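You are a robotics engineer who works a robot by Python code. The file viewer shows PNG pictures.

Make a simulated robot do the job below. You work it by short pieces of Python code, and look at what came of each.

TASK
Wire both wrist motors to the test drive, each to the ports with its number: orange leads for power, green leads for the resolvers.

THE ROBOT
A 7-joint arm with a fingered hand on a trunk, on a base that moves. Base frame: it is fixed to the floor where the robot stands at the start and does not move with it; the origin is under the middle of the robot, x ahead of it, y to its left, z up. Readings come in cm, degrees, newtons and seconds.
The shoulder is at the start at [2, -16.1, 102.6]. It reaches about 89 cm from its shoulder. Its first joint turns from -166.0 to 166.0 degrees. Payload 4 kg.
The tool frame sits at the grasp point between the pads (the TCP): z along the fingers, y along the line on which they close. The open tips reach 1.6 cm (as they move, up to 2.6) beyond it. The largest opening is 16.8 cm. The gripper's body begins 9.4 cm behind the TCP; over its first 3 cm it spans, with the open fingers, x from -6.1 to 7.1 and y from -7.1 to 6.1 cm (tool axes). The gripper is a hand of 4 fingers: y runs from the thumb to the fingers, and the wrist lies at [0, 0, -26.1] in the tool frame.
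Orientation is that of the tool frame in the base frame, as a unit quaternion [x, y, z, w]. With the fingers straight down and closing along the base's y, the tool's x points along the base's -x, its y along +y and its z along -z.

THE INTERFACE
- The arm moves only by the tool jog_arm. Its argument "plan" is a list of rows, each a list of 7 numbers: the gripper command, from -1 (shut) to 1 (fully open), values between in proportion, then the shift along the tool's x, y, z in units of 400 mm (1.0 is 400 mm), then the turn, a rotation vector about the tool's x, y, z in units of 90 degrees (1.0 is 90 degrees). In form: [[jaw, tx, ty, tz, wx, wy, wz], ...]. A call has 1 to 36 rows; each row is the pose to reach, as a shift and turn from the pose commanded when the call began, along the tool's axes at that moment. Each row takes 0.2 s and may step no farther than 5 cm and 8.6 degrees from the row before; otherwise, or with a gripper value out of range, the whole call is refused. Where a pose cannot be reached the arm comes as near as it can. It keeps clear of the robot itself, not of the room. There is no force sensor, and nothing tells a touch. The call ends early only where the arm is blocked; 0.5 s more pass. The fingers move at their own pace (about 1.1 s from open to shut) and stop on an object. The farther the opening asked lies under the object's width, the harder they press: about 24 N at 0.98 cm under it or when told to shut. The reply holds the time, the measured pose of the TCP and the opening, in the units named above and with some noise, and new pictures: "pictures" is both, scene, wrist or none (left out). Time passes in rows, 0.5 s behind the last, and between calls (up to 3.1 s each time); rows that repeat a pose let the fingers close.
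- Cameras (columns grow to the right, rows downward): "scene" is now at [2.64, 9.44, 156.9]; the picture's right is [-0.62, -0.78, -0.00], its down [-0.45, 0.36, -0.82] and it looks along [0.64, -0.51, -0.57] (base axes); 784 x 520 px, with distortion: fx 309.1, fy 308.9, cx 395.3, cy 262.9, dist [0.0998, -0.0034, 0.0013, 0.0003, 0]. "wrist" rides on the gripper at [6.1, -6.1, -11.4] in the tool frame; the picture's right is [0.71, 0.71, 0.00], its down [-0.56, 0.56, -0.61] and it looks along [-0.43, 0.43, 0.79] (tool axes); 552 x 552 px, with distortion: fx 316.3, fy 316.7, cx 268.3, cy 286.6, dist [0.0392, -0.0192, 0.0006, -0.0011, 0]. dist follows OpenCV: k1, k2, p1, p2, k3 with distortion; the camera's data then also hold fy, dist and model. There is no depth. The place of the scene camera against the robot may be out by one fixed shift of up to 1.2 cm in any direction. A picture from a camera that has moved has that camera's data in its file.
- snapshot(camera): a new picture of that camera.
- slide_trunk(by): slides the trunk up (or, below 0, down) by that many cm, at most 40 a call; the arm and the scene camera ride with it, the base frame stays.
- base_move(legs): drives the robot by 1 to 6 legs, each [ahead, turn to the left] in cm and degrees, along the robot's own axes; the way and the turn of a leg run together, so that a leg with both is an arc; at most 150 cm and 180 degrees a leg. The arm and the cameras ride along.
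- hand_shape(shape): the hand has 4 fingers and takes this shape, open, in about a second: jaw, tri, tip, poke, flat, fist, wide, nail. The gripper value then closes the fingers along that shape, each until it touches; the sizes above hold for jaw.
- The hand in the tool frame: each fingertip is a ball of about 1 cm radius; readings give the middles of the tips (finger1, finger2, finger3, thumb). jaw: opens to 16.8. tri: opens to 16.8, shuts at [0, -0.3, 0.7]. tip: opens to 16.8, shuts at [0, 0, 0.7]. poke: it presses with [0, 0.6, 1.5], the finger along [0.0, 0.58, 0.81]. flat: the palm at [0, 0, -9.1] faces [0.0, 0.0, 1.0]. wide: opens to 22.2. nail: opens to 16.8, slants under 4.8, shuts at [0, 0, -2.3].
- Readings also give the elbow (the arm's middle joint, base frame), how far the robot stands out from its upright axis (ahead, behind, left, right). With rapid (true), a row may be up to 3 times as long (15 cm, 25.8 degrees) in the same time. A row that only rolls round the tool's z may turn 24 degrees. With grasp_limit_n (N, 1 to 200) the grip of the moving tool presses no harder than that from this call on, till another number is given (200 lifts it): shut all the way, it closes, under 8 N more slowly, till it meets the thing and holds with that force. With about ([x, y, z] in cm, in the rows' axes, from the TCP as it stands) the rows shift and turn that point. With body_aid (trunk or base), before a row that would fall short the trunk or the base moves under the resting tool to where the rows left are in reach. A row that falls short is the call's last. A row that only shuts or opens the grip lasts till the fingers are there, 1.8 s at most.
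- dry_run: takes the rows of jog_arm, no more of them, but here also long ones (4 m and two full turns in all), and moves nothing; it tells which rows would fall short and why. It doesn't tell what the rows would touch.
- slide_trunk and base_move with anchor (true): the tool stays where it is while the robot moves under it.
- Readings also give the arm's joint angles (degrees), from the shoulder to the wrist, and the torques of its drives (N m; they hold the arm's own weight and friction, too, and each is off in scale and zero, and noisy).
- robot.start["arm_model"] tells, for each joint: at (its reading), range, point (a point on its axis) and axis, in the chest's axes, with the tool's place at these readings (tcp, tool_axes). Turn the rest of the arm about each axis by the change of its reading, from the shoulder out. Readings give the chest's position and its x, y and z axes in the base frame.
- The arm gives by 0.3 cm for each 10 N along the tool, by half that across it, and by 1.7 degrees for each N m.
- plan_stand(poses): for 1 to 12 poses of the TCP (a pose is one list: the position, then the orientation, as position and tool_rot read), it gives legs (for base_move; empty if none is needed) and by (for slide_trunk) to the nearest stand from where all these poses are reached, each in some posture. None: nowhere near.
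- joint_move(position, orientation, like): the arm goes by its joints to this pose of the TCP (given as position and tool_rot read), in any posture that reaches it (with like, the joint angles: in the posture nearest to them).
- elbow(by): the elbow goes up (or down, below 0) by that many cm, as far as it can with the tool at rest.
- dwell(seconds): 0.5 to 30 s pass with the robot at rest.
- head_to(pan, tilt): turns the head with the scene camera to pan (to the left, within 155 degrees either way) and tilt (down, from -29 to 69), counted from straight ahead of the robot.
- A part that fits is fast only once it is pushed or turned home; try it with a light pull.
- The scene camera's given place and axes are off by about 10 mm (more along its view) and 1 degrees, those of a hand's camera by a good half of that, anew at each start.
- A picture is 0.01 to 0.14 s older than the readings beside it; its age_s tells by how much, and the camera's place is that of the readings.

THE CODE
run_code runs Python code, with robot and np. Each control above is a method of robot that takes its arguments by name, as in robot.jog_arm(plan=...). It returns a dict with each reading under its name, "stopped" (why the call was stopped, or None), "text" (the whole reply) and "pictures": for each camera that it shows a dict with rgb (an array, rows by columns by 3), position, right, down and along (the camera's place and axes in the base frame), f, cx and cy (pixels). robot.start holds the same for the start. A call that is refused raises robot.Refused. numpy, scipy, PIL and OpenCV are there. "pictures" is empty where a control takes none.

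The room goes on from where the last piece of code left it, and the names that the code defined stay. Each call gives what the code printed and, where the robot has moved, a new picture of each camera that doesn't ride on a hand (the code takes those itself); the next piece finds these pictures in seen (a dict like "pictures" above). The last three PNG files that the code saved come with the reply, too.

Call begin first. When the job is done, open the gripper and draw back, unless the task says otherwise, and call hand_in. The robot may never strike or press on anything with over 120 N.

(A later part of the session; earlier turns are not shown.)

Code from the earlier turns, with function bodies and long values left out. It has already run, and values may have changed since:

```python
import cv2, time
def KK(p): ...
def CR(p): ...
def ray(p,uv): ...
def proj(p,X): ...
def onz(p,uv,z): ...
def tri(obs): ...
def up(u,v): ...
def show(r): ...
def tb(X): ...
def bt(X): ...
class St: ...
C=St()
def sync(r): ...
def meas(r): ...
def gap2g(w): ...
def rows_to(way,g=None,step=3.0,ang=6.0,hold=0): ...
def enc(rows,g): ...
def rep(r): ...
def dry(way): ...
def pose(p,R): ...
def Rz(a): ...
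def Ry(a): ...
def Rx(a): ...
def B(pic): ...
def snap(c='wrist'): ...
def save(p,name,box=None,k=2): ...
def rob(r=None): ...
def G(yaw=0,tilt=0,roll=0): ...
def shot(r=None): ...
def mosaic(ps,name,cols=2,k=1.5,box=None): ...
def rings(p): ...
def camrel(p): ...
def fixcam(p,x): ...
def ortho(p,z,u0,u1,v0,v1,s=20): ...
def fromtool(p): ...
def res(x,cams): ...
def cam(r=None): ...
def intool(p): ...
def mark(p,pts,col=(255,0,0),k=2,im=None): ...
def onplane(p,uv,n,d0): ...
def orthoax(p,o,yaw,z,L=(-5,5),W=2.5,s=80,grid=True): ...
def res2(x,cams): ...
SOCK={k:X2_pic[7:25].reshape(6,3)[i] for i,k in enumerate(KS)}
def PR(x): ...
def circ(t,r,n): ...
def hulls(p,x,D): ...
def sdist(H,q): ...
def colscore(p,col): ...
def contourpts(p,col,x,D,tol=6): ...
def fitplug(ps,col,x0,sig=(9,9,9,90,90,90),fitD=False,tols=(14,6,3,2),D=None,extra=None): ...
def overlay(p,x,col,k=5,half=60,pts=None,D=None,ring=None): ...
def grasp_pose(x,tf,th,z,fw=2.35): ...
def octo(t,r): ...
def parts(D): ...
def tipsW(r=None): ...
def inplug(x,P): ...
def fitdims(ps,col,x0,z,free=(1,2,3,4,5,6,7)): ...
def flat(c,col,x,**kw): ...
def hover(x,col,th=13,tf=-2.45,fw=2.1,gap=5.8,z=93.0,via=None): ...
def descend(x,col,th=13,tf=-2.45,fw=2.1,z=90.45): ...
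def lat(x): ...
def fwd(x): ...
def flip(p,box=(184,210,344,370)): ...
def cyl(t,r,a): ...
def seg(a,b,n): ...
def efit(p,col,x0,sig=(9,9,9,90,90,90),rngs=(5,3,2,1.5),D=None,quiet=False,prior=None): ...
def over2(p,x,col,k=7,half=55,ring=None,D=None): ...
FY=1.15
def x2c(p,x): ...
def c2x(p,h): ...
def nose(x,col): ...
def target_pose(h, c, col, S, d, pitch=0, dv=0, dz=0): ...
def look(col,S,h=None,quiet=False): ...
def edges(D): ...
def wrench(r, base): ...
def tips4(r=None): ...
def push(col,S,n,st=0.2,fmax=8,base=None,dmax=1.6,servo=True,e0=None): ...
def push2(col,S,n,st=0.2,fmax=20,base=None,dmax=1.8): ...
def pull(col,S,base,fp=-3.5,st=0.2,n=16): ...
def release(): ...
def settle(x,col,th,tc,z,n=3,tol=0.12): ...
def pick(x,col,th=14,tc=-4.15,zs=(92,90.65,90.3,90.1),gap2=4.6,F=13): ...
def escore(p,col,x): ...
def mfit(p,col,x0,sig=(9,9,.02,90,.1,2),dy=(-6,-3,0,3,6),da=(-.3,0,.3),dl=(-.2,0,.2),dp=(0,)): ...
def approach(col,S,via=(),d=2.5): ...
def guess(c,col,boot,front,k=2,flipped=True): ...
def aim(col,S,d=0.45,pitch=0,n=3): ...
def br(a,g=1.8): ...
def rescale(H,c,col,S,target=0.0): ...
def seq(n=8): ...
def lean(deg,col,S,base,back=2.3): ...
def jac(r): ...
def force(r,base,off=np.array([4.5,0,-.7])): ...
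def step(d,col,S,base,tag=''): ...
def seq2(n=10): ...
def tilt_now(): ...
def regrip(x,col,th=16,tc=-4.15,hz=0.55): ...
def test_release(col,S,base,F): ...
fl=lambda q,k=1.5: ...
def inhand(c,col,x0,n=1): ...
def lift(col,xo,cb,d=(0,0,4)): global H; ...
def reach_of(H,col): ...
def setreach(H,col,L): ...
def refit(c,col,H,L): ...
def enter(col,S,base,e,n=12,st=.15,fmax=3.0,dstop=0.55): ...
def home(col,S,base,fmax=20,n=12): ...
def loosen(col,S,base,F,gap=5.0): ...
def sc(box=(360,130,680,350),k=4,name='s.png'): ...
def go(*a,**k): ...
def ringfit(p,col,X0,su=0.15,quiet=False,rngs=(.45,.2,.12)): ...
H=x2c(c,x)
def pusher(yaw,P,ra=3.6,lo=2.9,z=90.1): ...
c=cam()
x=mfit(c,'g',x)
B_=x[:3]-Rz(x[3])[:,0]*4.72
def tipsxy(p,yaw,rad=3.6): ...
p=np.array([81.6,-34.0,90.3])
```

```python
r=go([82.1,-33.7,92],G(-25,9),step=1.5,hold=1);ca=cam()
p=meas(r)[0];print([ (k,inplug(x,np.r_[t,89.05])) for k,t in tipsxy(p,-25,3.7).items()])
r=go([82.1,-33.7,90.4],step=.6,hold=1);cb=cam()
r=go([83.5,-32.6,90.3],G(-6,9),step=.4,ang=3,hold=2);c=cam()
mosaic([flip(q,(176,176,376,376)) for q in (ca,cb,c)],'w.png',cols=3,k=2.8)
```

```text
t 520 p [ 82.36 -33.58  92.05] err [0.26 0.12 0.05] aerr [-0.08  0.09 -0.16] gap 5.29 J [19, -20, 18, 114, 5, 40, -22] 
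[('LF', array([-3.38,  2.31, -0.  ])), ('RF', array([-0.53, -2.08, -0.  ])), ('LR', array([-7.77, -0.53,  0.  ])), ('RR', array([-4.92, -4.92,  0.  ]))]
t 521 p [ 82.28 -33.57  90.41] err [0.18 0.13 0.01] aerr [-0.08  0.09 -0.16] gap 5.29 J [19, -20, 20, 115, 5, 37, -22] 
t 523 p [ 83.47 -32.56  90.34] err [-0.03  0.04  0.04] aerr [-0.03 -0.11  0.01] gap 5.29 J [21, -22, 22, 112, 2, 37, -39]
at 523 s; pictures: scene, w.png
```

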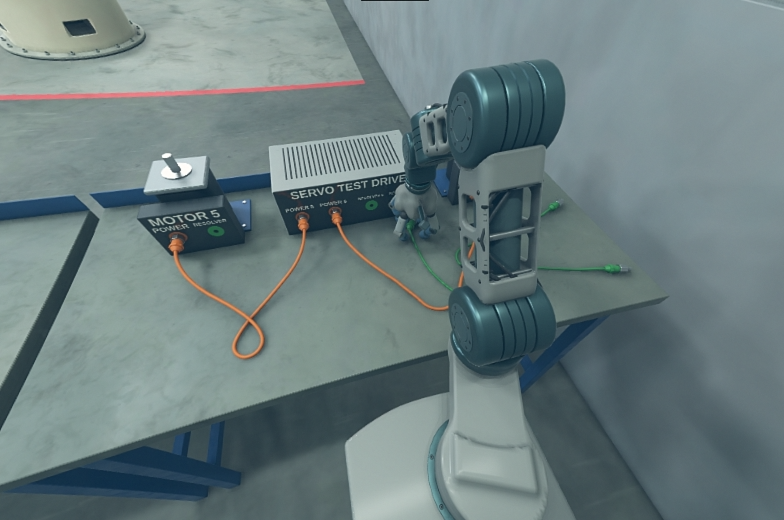

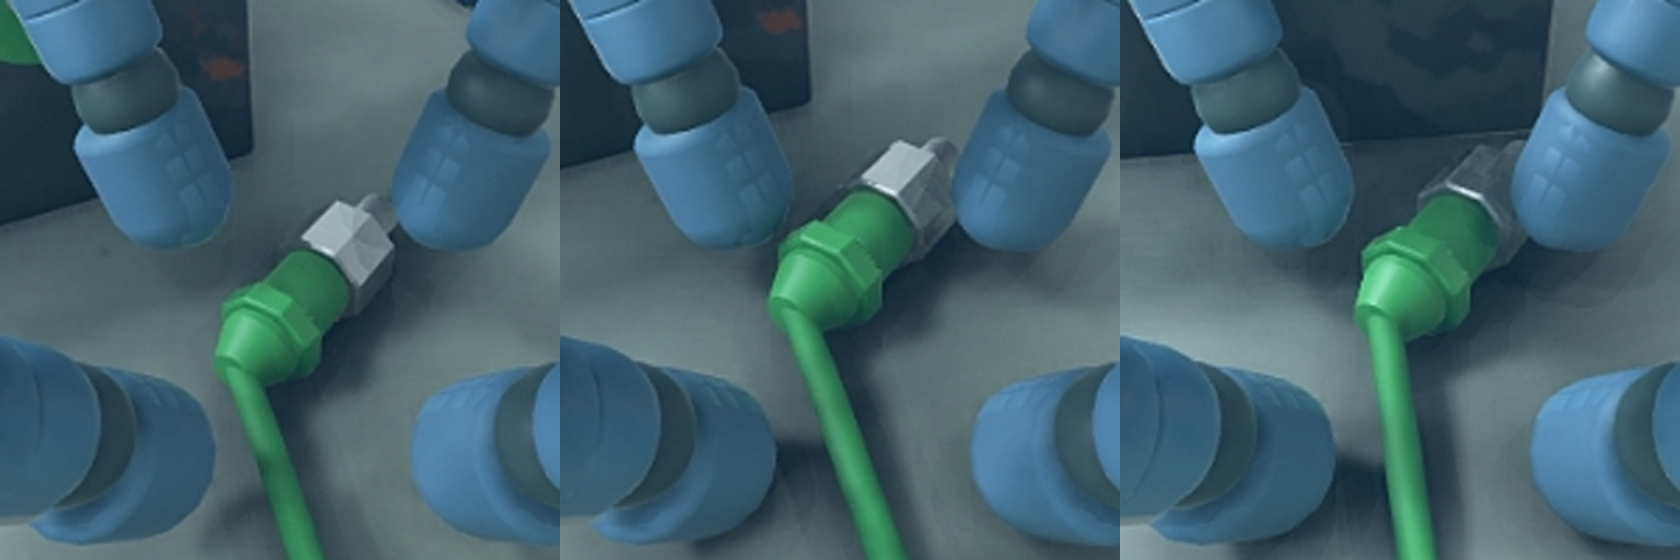

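```python
r=go(C.p+[0,.6,-.2],g=gap2g(4.2),hold=1,quiet=True,grasp_limit_n=8,pics='none')
r=go(g=-1,hold=6,grasp_limit_n=6);ca=cam();print(tips4())
r=go(C.p+[-1.5,0,0.05],step=.5,hold=1);cb=cam();print(tips4())
mosaic([flip(q,(176,176,376,376)) for q in (ca,cb)],'w.png',cols=2,k=3.5)
```

```text
t 527 p [ 83.61 -31.91  90.18] err [0.11 0.09 0.08] aerr [ 0.04 -0.26  0.02] gap 1.12 J [21, -22, 22, 113, 2, 36, -38] 
[ 1.77  2.79 -1.7  -1.18]
t 528 p [ 82.14 -31.85  90.32] err [0.14 0.15 0.17] aerr [-0.02 -0.11 -0.08] gap 1.06 J [21, -23, 19, 116, 2, 35, -38] 
[ 1.8   2.79 -1.7  -1.18]
at 528 s; pictures: scene, w.png
```

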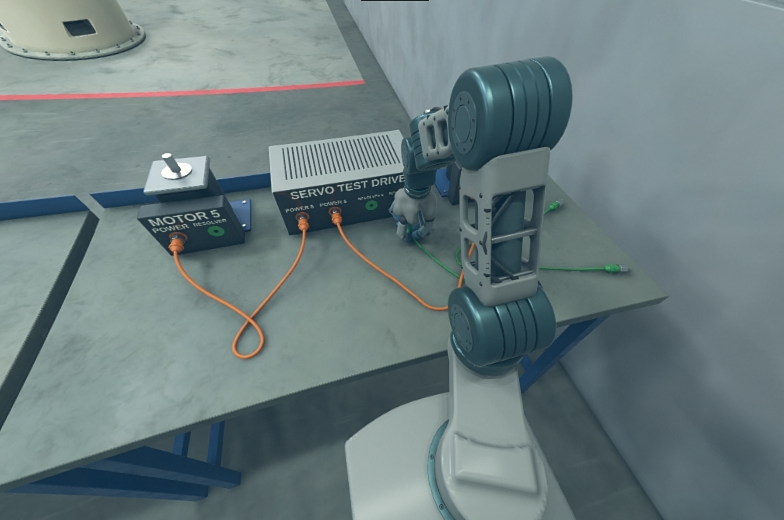

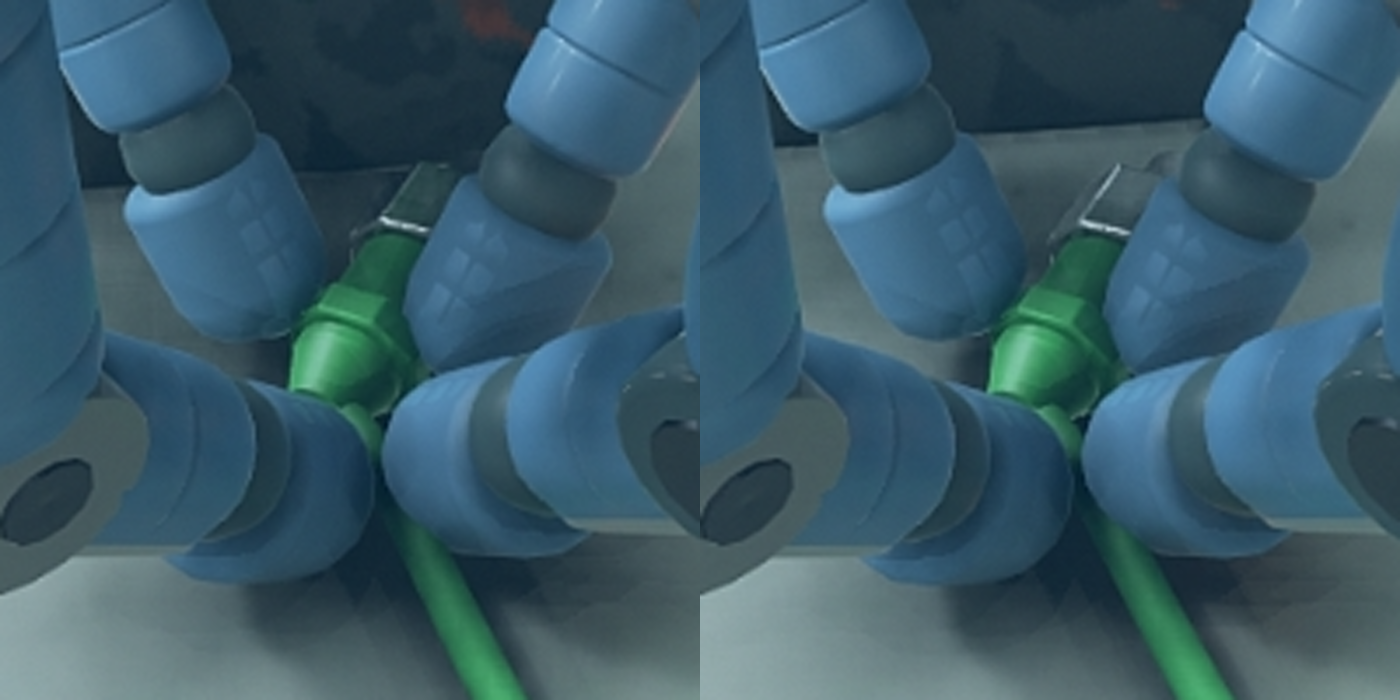

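```python
r=go([81.0,-35,90.2],G(30,9),step=.7,ang=4,hold=1);ca=cam()
r=go(g=gap2g(5.2),hold=3,grasp_limit_n=200,quiet=True,pics='none')
r=go(C.p+[-.5,0,2.5],G(12,9),step=1,hold=2);c=cam()
save(c['rgb'][::-1,::-1].copy(),'w.png')
```

```text
t 530 p [ 81.12 -34.84  90.37] err [0.12 0.16 0.17] aerr [-0.11 -0.15 -0.16] gap 1.14 J [30, -26, 21, 114, -6, 37, -75] 
t 533 p [ 80.64 -34.97  92.68] err [ 0.14  0.03 -0.02] aerr [-0.24 -0.23 -0.12] gap 5.32 J [30, -28, 15, 116, -3, 40, -57]
at 533 s; pictures: scene, w.png
```

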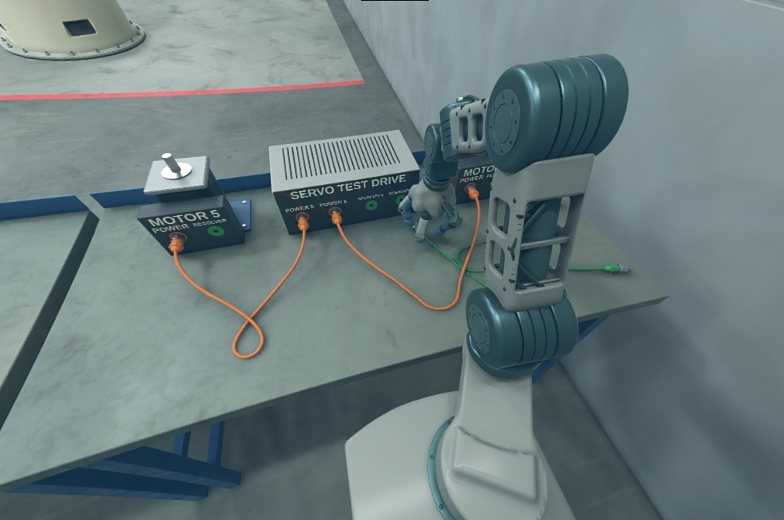

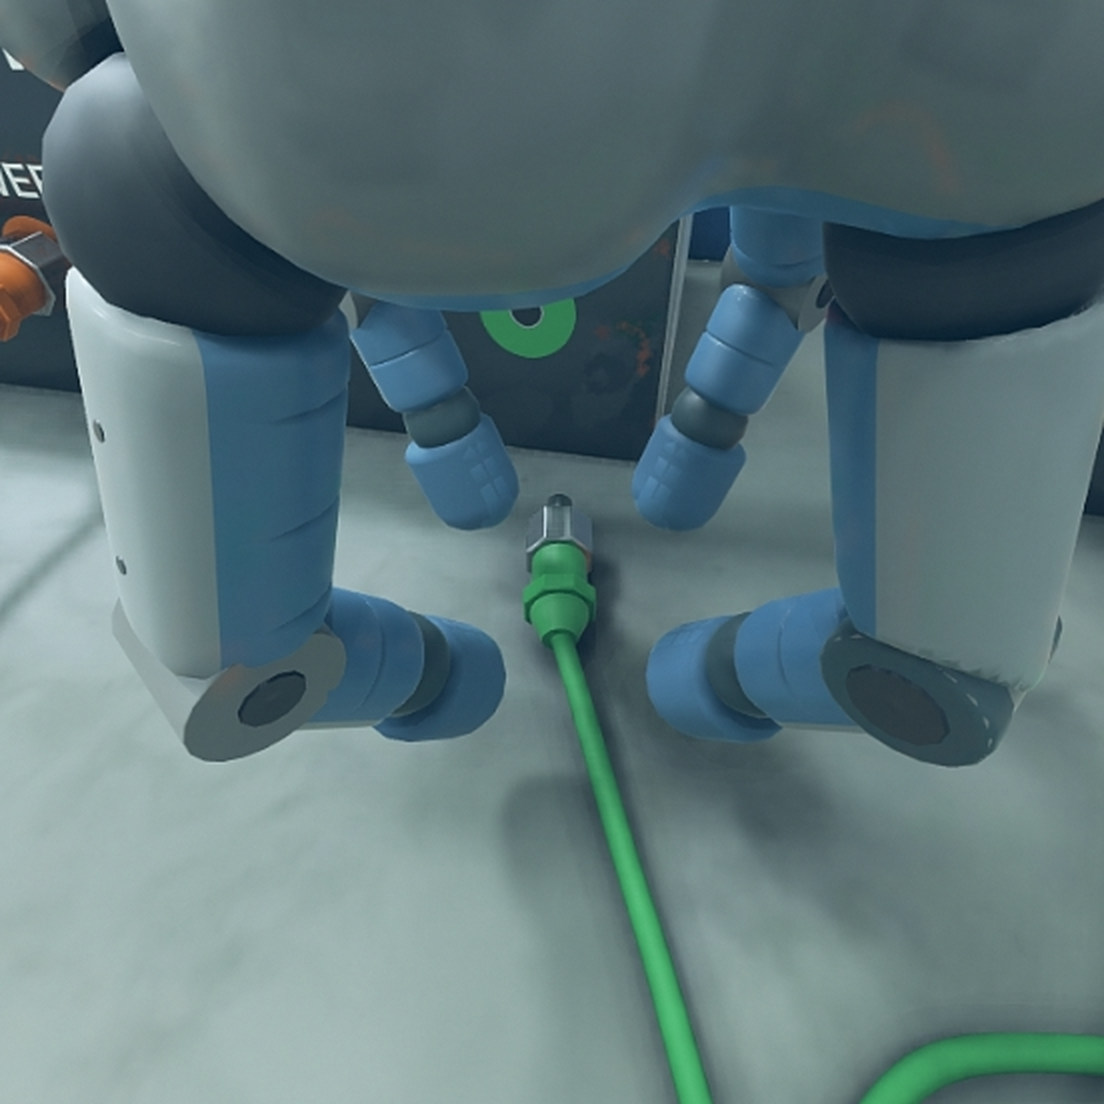

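```python
x=flat(c,'g',guess(c,'g',(561,637),(559,520)));x=mfit(c,'g',x)
xo,co,ca,cb=pick(x,'g',th=9,tc=-4.1,zs=(91.6,90.45,90.1,89.9),gap2=4.2,F=12)
lift('g',xo,cb)
```

```text
len 4.866691473931945
fit [ 85.26 -33.5   89.05  13.03   0.    -0.  ] n [106] rms px 0.50 
mfit [ 85.16 -33.53  89.04  13.32  -0.    -2.11] score [2342, 2343, 2342, 1836, 1831, 1971]
fit [ 85.14 -33.4   89.05  12.72   0.    -2.07] n [111] rms px 0.67 
  tcp in plug [-3.94 -0.18  2.41] [0.15, -0.27, -13.21, -5.79, -0.12, -0.07, -0.02]
fit [ 85.12 -33.34  89.04  13.72   0.01  -2.02] n [119] rms px 0.87 
  tcp in plug [-4.07  0.15  1.39] [-0.42, -0.6, -13.67, -5.31, 0.11, -0.24, 0.03]
fit [ 85.09 -33.41  89.04  13.67   0.01  -2.01] n [108] rms px 0.86 
  tcp in plug [-3.9  -0.13  1.47] [-0.23, -0.09, -13.06, -5.71, -0.15, -0.1, -0.02]
fit [ 85.27 -33.37  89.04  13.9    0.01  -1.96] n [112] rms px 0.91 
  tcp in plug [-4.41  0.17  1.47] [-0.25, -0.54, -13.57, -5.23, 0.08, -0.23, 0.05]
efit [ 85.2  -33.48  89.04  13.05  -0.    -3.06] 97 rms 0.35
[ 1.62  2.33 -2.05 -1.32] [-0.54, -0.47, -11.97, -4.62, -0.41, -0.19, 0.03]
t 540 p [ 81.06 -34.34  89.99] err [0.24 0.05 0.09] aerr [-0.37 -0.27 -0.05] gap 1.35 J [30, -28, 20, 117, -3, 35, -58] 
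[[1.62, -0.07, 0.76], [-0.01, 2.33, 0.66], [-2.05, 0.05, 0.64], [0.04, -1.32, 0.68]]
mfit [ 84.74 -33.47  89.04  10.11   0.02  -3.36] score [1699, 1697, 1374, 1703, 1368, 1315]
[[-4.89  0.81  0.  ]
 [-2.13  1.53  0.55]
 [-2.12 -1.53  0.57]
 [-4.55 -1.17  0.13]]
t 541 p [ 80.86 -34.22  93.8 ] err [ 0.03  0.17 -0.1 ] aerr [-0.26 -0.28  0.11] gap 1.3 J [29, -28, 14, 114, -3, 42, -58] 
[[1.62, -0.07, 0.76], [-0.01, 2.33, 0.66], [-2.05, 0.05, 0.64], [0.04, -1.32, 0.68]]
mfit [ 84.71 -33.54  92.83   9.48   1.58  -2.13] score [1917, 1917, 1851, 1916, 1851, 1917]
at 541 s; pictures: scene, w.png
```

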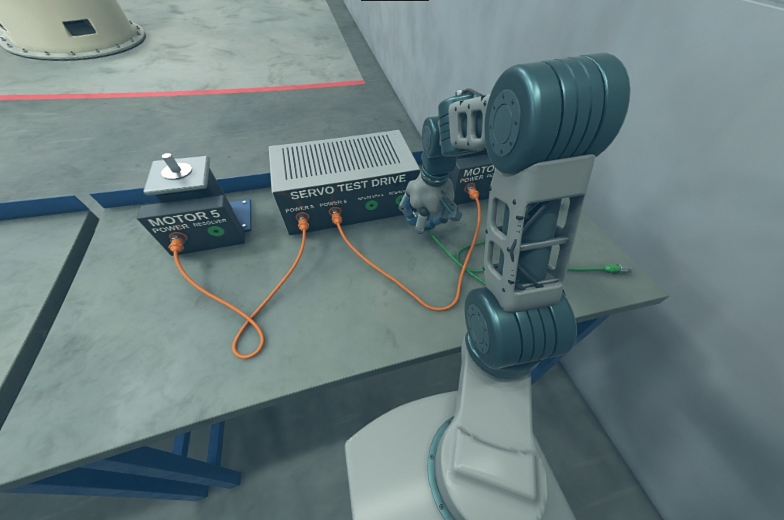

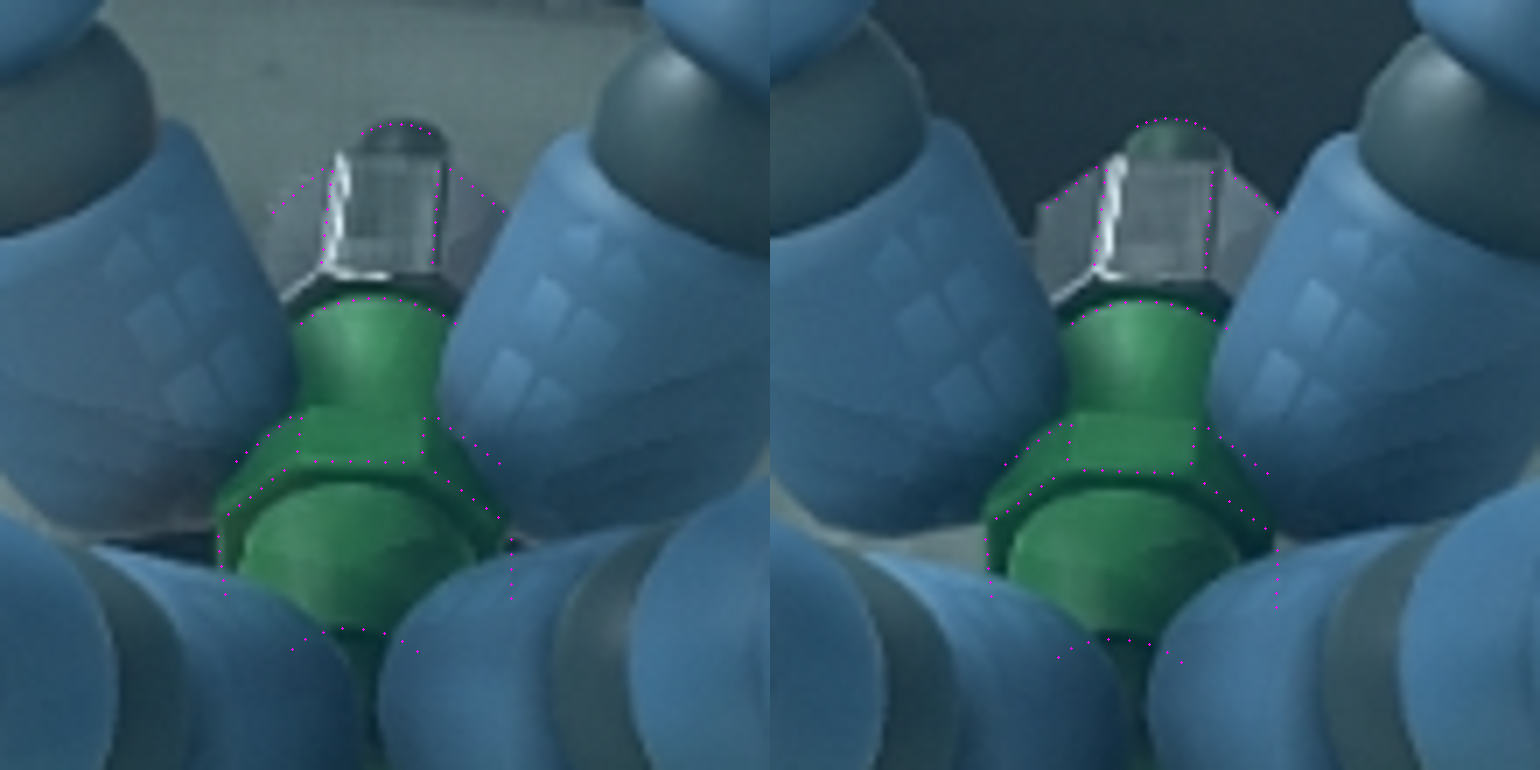

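```python
H=refit(cam(),'g',H,5.25)
S=np.array(SOCK['dr6'],float);c,x,Sn,e=approach('g',S)
H=refit(c,'g',H,5.25);S=Sn*.6+S*.4
c,x,Sn,e=aim('g',S,pitch=0.8);S=(S+Sn)/2;print(S,e)
mosaic([over2(c,x,'g',ring=Sn),cv2.resize(c['rgb'][::-1,::-1],(770,770))],'w.png',k=1)
```

```text
in hand [ 84.81 -33.51  92.75   9.54   1.92  -1.43] dist 18.59211518825018
t 543 p [ 82.82 -31.42  95.29] err [ 0.08  0.16 -0.01] aerr [ 0.23 -0.06  0.17] gap 1.3 J [24, -26, 17, 108, -1, 48, -48] 
nose-port [-2.29  0.1   0.18] yaw/pitch [1.22 0.16] tips [ 1.62  2.33 -2.05 -1.32] tq [-0.47, -0.33, -13.98, -6.16, 0.07, -0.23, 0.02]
in hand [ 86.87 -31.28  94.1    1.24   0.72  -0.31] dist 18.59319210402368
nose-port [-0.37  0.02 -0.02] yaw/pitch [1.22 0.75] tips [ 1.62  2.33 -2.05 -1.32] tq [-0.11, -0.41, -15.0, -6.29, 0.09, -0.26, 0.01]
nose-port [-0.37  0.02 -0.02] yaw/pitch [1.22 0.75] tips [ 1.62  2.33 -2.05 -1.32] tq [-0.11, -0.41, -15.0, -6.29, 0.09, -0.26, 0.01]
[ 90.43 -31.24  93.91] [-0.37  0.02 -0.02]
at 544 s; pictures: scene, w.png
```

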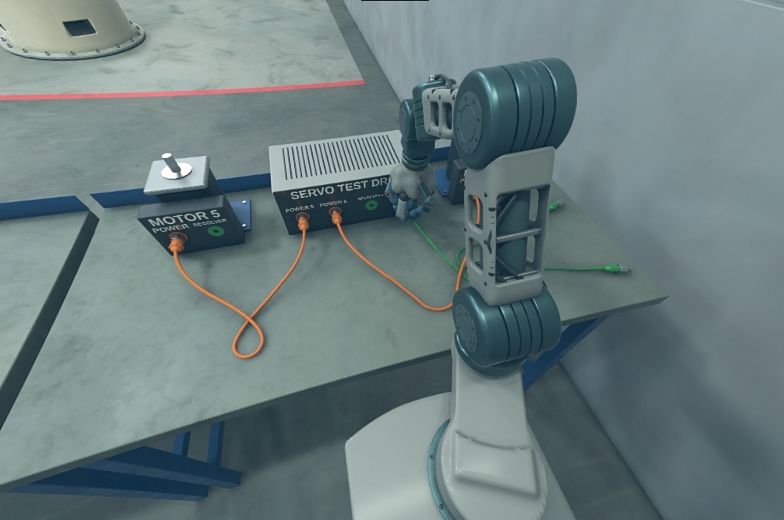

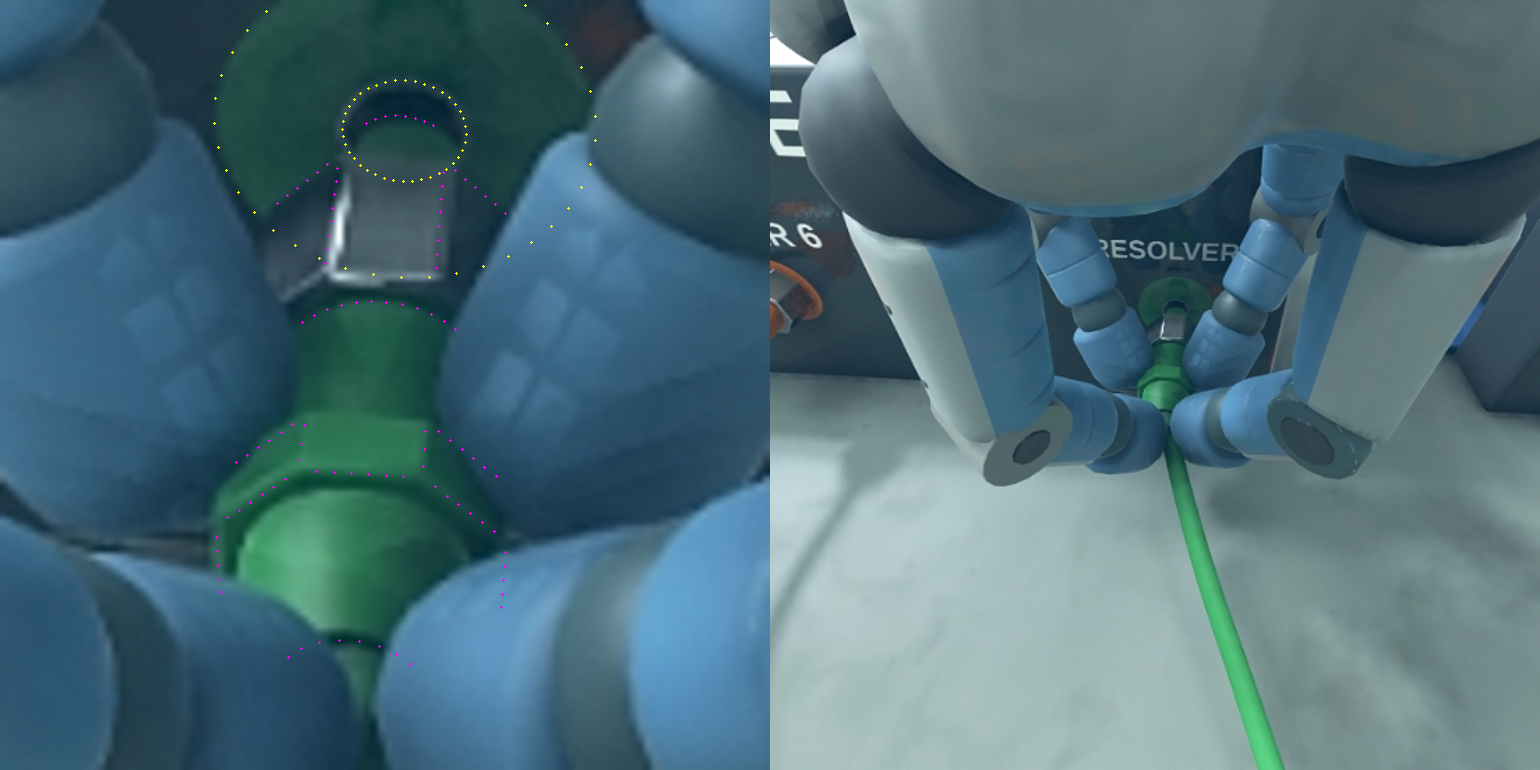

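```python
LOG=[c];base=np.array(C.r['joint torques'])
F,e=enter('g',S,base,e,dstop=.45);seq()
```

```text
0 cmd [ 84.72 -31.65  95.1 ] nose [-0.28 -0.08  0.08] pitch 0.6 F [0.4 0.2 0.1] M [0.08 0.21 0.01] [ 1.62  2.33 -2.05 -1.32]
    by ring [-0.29 -0.04 -0.02]
1 cmd [ 84.87 -31.63  95.11] nose [-0.13 -0.04 -0.13] pitch 0.6 F [0.5 0.4 0.2] M [0.06 0.21 0.  ] [ 1.62  2.33 -2.05 -1.32]
    by ring [-0.13 -0.07 -0.09]
2 cmd [ 85.02 -31.59  95.15] nose [-0.04  0.21 -0.04] pitch 0.7 F [0.3 0.2 0.1] M [-0.01  0.12 -0.04] [ 1.62  2.33 -2.05 -1.32]
3 cmd [ 85.17 -31.58  95.15] nose [-0.04  0.07  0.1 ] pitch 0.6 F [0.2 0.4 0.4] M [0.03 0.15 0.  ] [ 1.62  2.33 -2.05 -1.32]
4 cmd [ 85.32 -31.58  95.15] nose [0.34 0.02 0.05] pitch 0.6 F [-0.  -0.8  1.1] M [ 0.07 -0.04  0.  ] [ 1.62  2.33 -2.05 -1.32]
5 cmd [ 85.47 -31.58  95.15] nose [0.26 0.05 0.01] pitch 0.7 F [ 1.3 -0.8  1.1] M [-0.03  0.12 -0.03] [ 1.62  2.22 -1.86 -1.32]
6 cmd [ 85.62 -31.57  95.15] nose [ 0.44  0.06 -0.  ] pitch 0.4 F [ 2.5 -0.9  1.7] M [-0.03  0.18 -0.04] [ 1.62  2.22 -1.86 -1.32]
7 cmd [ 85.77 -31.57  95.15] nose [ 0.59  0.09 -0.03] pitch 0.4 F [ 3.8 -0.2  0.7] M [-0.15  0.04 -0.12] [ 1.62  2.22 -1.86 -1.32]
at 548 s; pictures: scene, w.png
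```

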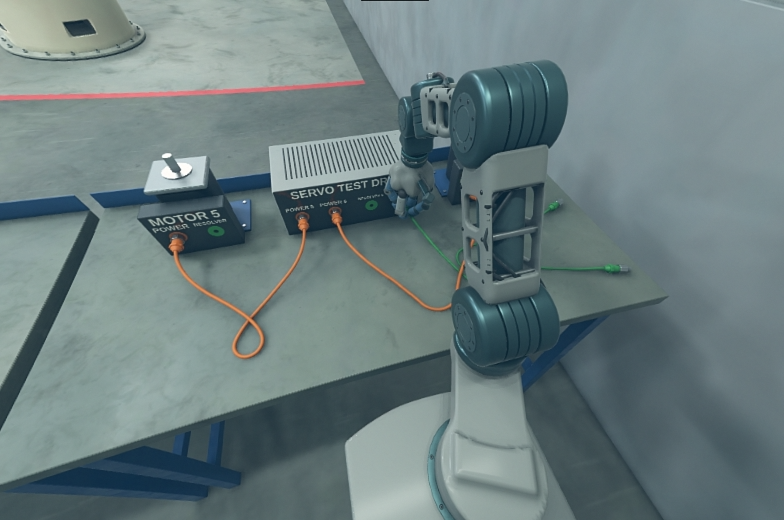

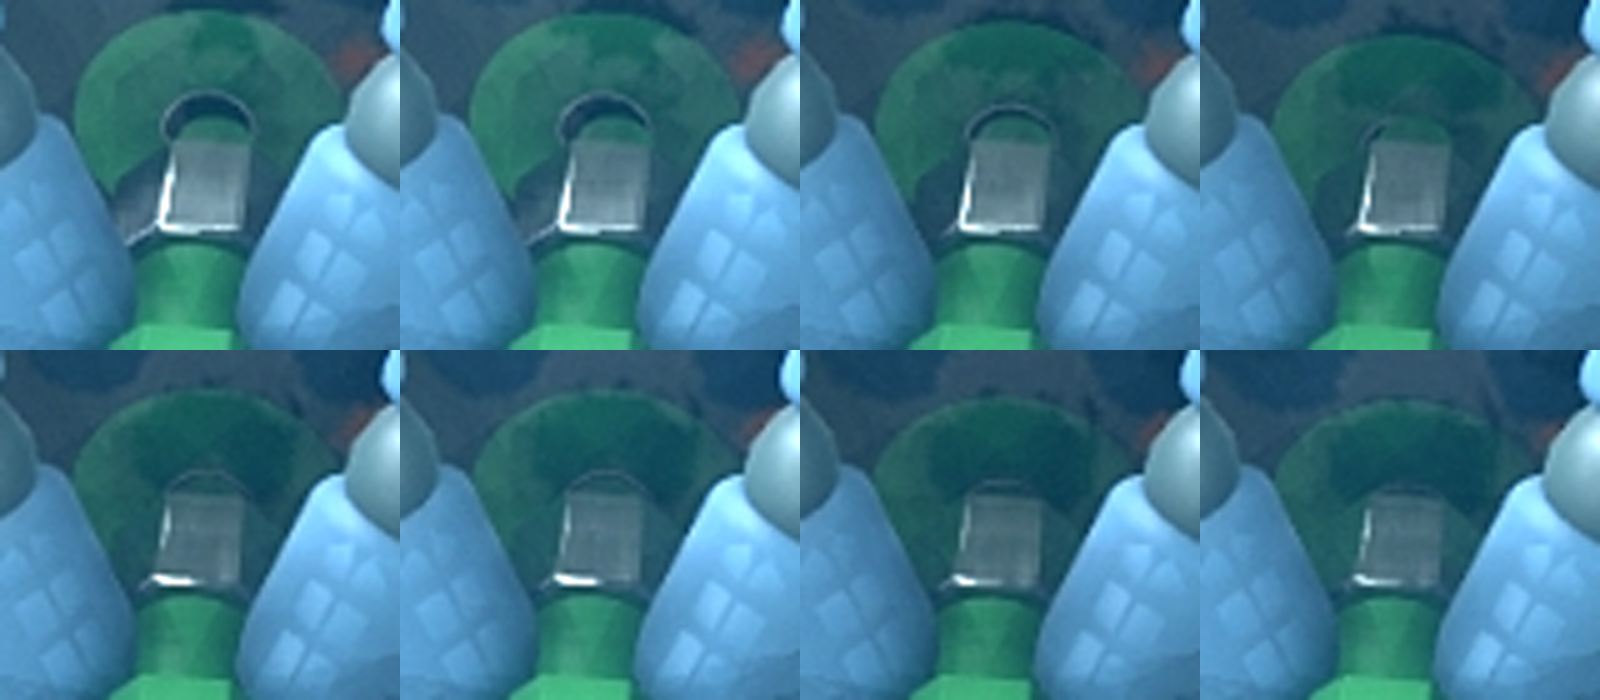

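```python
F,e=home('g',S,base,fmax=9.5);seq2(5)
```

```text
cmd [ 85.97 -31.57  95.15] nose [0.68 0.13 0.07] pitch 0.4 F [ 3.8 -0.3  1.9] M [-0.05  0.18 -0.04] [ 1.62  2.22 -1.86 -1.32]
 cmd [ 86.17 -31.56  95.15] nose [0.72 0.07 0.08] pitch 0.5 F [ 7.6 -1.2  1.2] M [-0.11  0.25  0.1 ] [ 1.62  2.22 -1.86 -1.32]
 cmd [ 86.37 -31.56  95.15] nose [0.71 0.06 0.02] pitch 0.7 F [ 9.  -1.6  1.4] M [-0.07  0.05  0.15] [ 1.62  2.22 -1.86 -1.32]
 cmd [ 86.57 -31.56  95.15] nose [ 0.85 -0.04  0.17] pitch 0.6 F [12.3 -1.5  3.5] M [-0.01  0.14  0.21] [ 1.62  2.22 -1.76 -1.2 ]
at 551 s; pictures: scene, w.png
```

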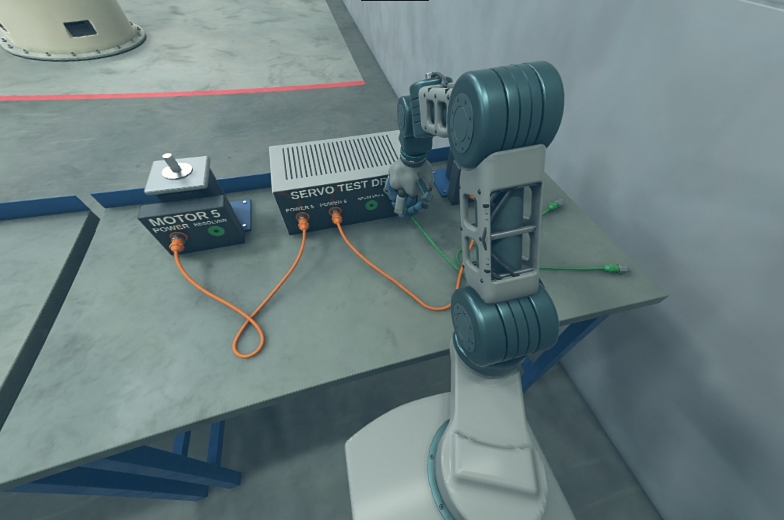

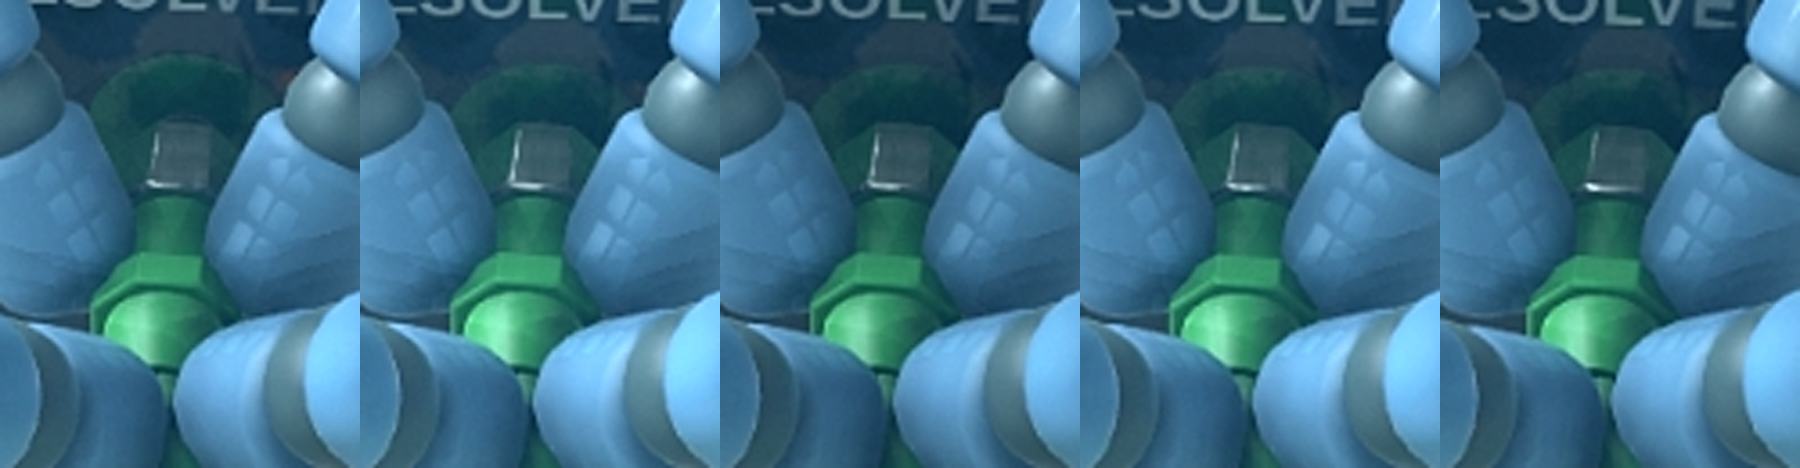

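```python
xs_=loosen('g',S,base,F,gap=4.6)
print(xs_, inplug(xs_,meas(C.r)[0]))
c=LOG[-1];mosaic([over2(c,xs_,'g'),cv2.resize(flip(c,(144,160,384,400)),(770,770))],'w.png',k=1)
```

```text
cmd [ 85.92 -31.57  95.15] nose [0.78 0.07 0.01] pitch 0.8 F [ 1.3 -1.1  3.3] M [-0.03  0.04  0.07] [ 1.62  2.22 -1.86 -1.2 ]
mfit [ 89.57 -31.2   93.85   0.75  -4.57   1.25] score [1519, 1520, 1506, 1518, 1442, 1426]
[ 89.57 -31.2   93.85   0.75  -4.57   1.25] [-4.27 -0.29  0.85]
at 553 s; pictures: scene, w.png
```

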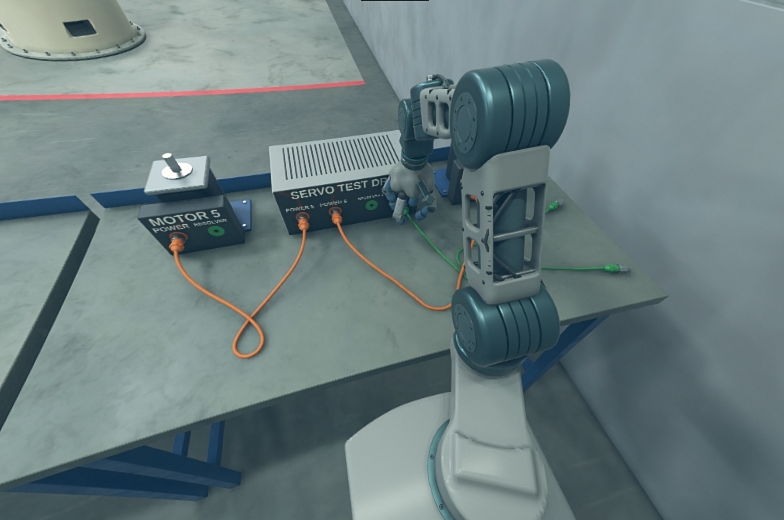

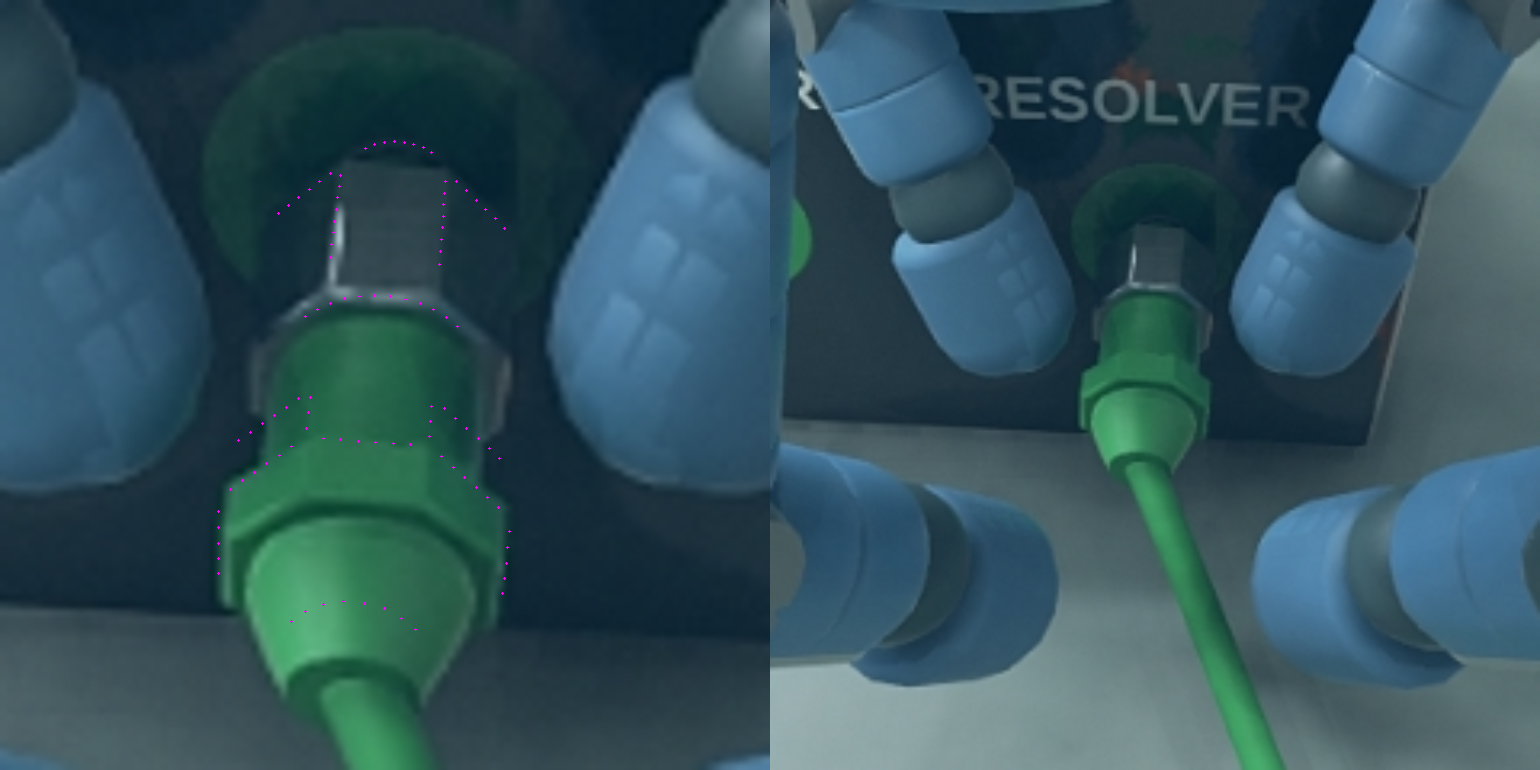

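```python
xs_=mfit(c,'g',np.array([89.8,-31.2,93.85,1,7,0]),sig=(9,9,.1,5,3,4),dy=(-2,0,2),da=(-.2,0,.2),dl=(-.1,0,.1),dp=(-3,0,3))
print(xs_, inplug(xs_,meas(C.r)[0]),Rz(FY).T@(nose(xs_,'g')-S),force(C.r,base))
mosaic([over2(c,xs_,'g')],'w.png',cols=1,k=1)
```

```text
mfit [ 89.89 -31.2   93.77   0.37   5.71   0.98] score [1948, 1877, 1936, 1874, 1874, 1877]
[ 89.89 -31.2   93.77   0.37   5.71   0.98] [-4.36 -0.32  1.71] [ 0.7   0.04 -0.01] [ 8.3  -2.51  4.07 -0.18  0.11  0.32]
at 553 s; pictures: w.png
```

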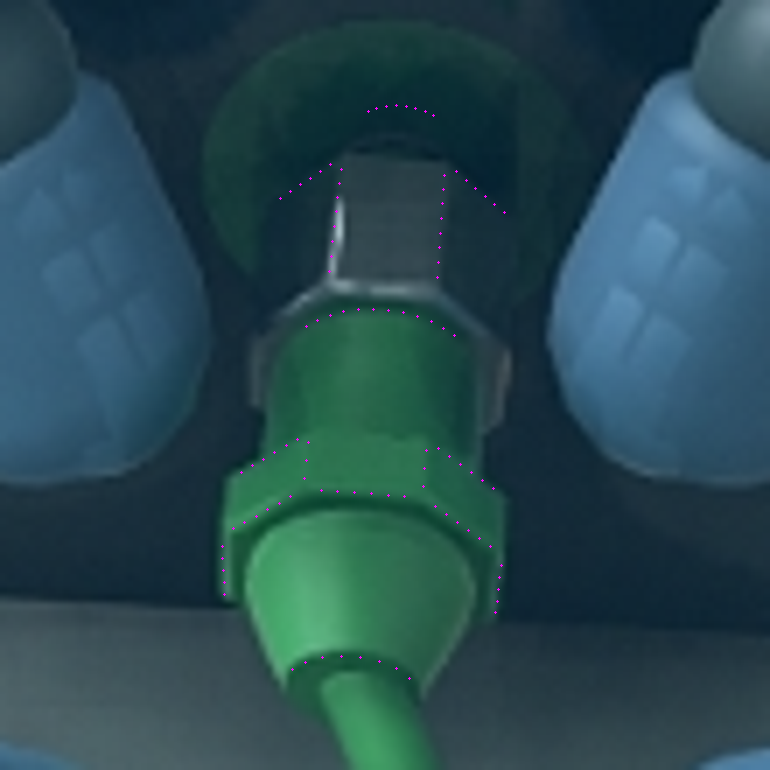

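```python
H=regrip(xs_,'g',th=17,tc=-4.0,hz=0.65)
x=c2x(LOG[-1],H);print(x,Rz(FY).T@(nose(x,'g')-S),C.p)
c=LOG[-1];mosaic([over2(c,x,'g'),cv2.resize(flip(c,(144,160,384,400)),(770,770))],'w.png',k=1)
```

```text
mfit [ 89.71 -31.14  93.77   0.55   5.59   1.89] score [2129, 2129, 2131, 2126, 1751, 1865]
[-3.26  0.01  0.72] [ 2.07  0.1  -3.39]
mfit [ 89.68 -31.23  93.8    0.36   3.95   2.22] score [2038, 2036, 2002, 1462, 1578, 2022]
[-3.88  0.08  0.68] [ 2.64 -0.03 -4.25]
[ 1.5   2.32 -2.19 -1.48]
[[1.43, 0.04, 0.78], [0.01, 2.32, 0.58], [-2.19, -0.03, 0.61], [-0.04, -1.48, 0.83]] [ 4.15  0.3  -3.64 -0.01  0.16 -0.04]
mfit [ 89.63 -31.2   93.79  -0.74   4.13   1.83] score [1622, 1622, 1616, 1298, 1594, 1624]
[ 89.63 -31.2   93.79  -0.74   4.13   1.83] [ 0.45  0.02 -0.03] [ 85.58 -31.26  94.  ]
at 559 s; pictures: scene, w.png
```

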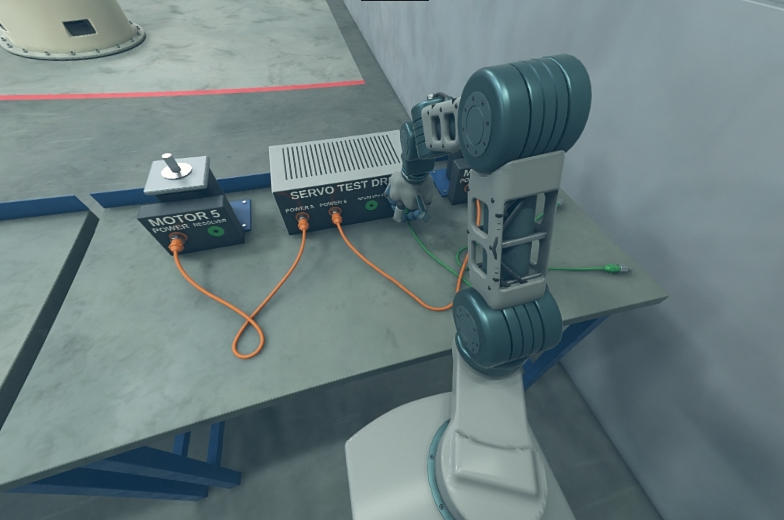

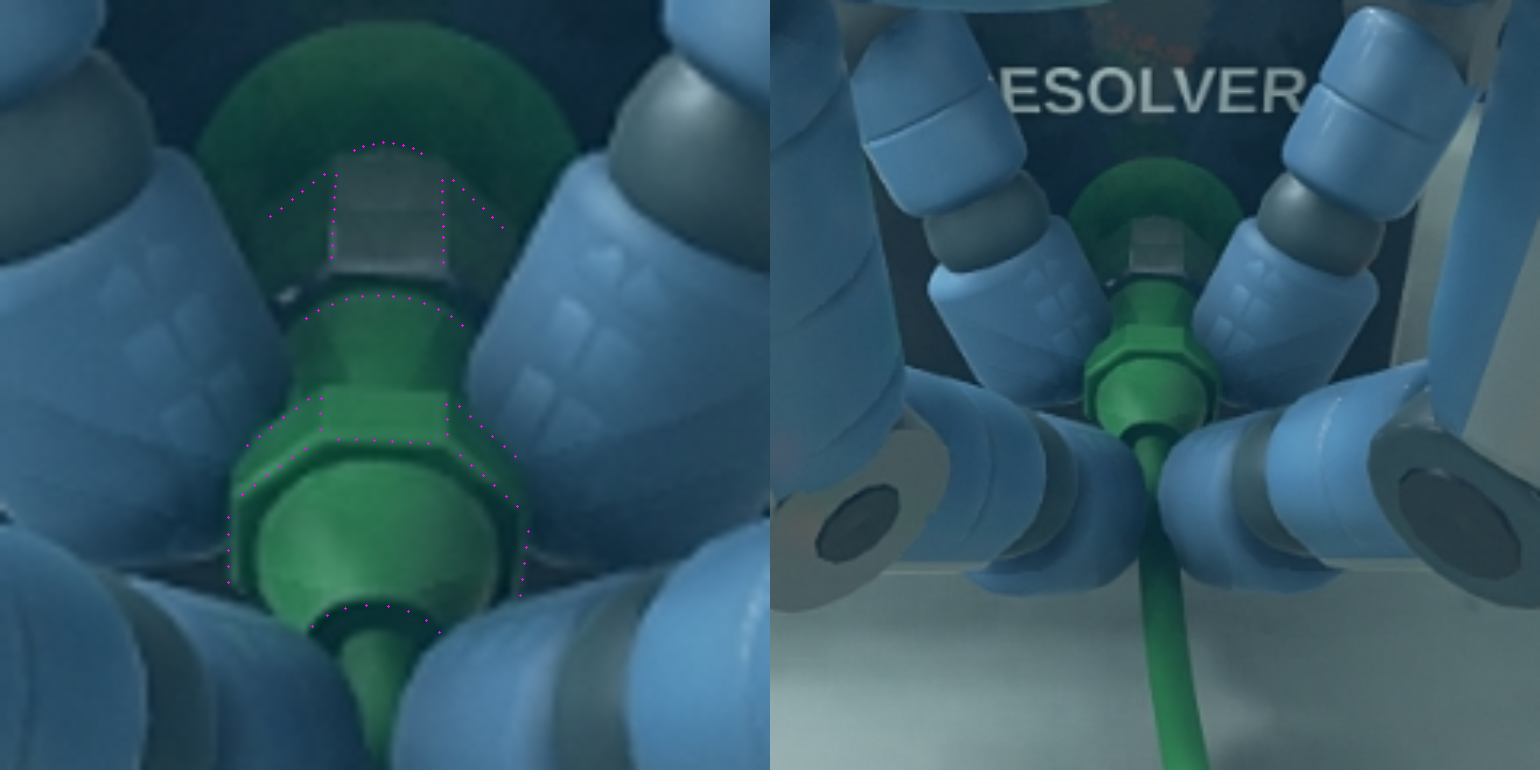

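```python
base=(np.array(C.r['joint torques'])*.3+np.array(robot.dwell(seconds=.5)['joint torques'])*.7)
F,e=step([0,0,.25],'g',S,base)
F,e=home('g',S,base,fmax=17)
seq2()
```

```text
cmd [ 85.58 -31.26  94.25] nose [0.54 0.04 0.11] pitch 4.1 F [ 1.1 -0.2  1.6] M [ 0.    0.05 -0.01] [ 1.43  2.19 -2.19 -1.27]
 cmd [ 85.78 -31.26  94.25] nose [0.57 0.03 0.13] pitch 4.0 F [ 2.2 -0.5  2.4] M [0.   0.09 0.03] [ 1.43  2.19 -2.19 -1.27]
 cmd [ 85.98 -31.25  94.25] nose [0.52 0.14 0.18] pitch 3.8 F [ 4.7 -0.1  2.5] M [-0.06  0.18 -0.07] [ 1.43  2.19 -2.19 -1.27]
 cmd [ 86.18 -31.25  94.25] nose [ 0.63 -0.01  0.08] pitch 3.6 F [ 6.3 -0.3  3.2] M [0.16 0.17 0.09] [ 1.43  2.19 -2.18 -1.27]
 cmd [ 86.38 -31.24  94.25] nose [0.74 0.15 0.06] pitch 3.6 F [8.7 0.4 3.6] M [ 0.03  0.07 -0.  ] [ 1.43  2.19 -2.18 -1.27]
 cmd [ 86.58 -31.24  94.25] nose [0.75 0.06 0.04] pitch 3.4 F [10.2  0.2  3.9] M [0.04 0.11 0.02] [ 1.43  2.19 -2.18 -1.27]
 cmd [ 86.78 -31.24  94.25] nose [0.78 0.06 0.04] pitch 3.3 F [13.2  0.9  3.3] M [-0.02  0.21 -0.05] [ 1.43  2.19 -2.18 -1.27]
 cmd [ 86.98 -31.23  94.25] nose [1.27 0.14 0.17] pitch 3.5 F [10.3  1.   3. ] M [ 0.07  0.18 -0.02] [ 1.43  2.19 -2.18 -1.27]
 cmd [ 87.18 -31.23  94.25] nose [1.32 0.02 0.1 ] pitch 3.3 F [13.9  1.3  2.2] M [0.11 0.18 0.01] [ 1.43  2.06 -2.18 -1.27]
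 cmd [ 87.38 -31.22  94.25] nose [1.36 0.01 0.1 ] pitch 3.2 F [15.7  1.   2.4] M [0.09 0.12 0.01] [ 1.43  2.06 -2.18 -1.27]
 cmd [ 87.58 -31.22  94.25] nose [1.43 0.07 0.04] pitch 3.2 F [19.9  1.4  2.2] M [ 0.12  0.26 -0.03] [ 1.43  2.12 -2.02 -1.27]
at 566 s; pictures: scene, w.png
```

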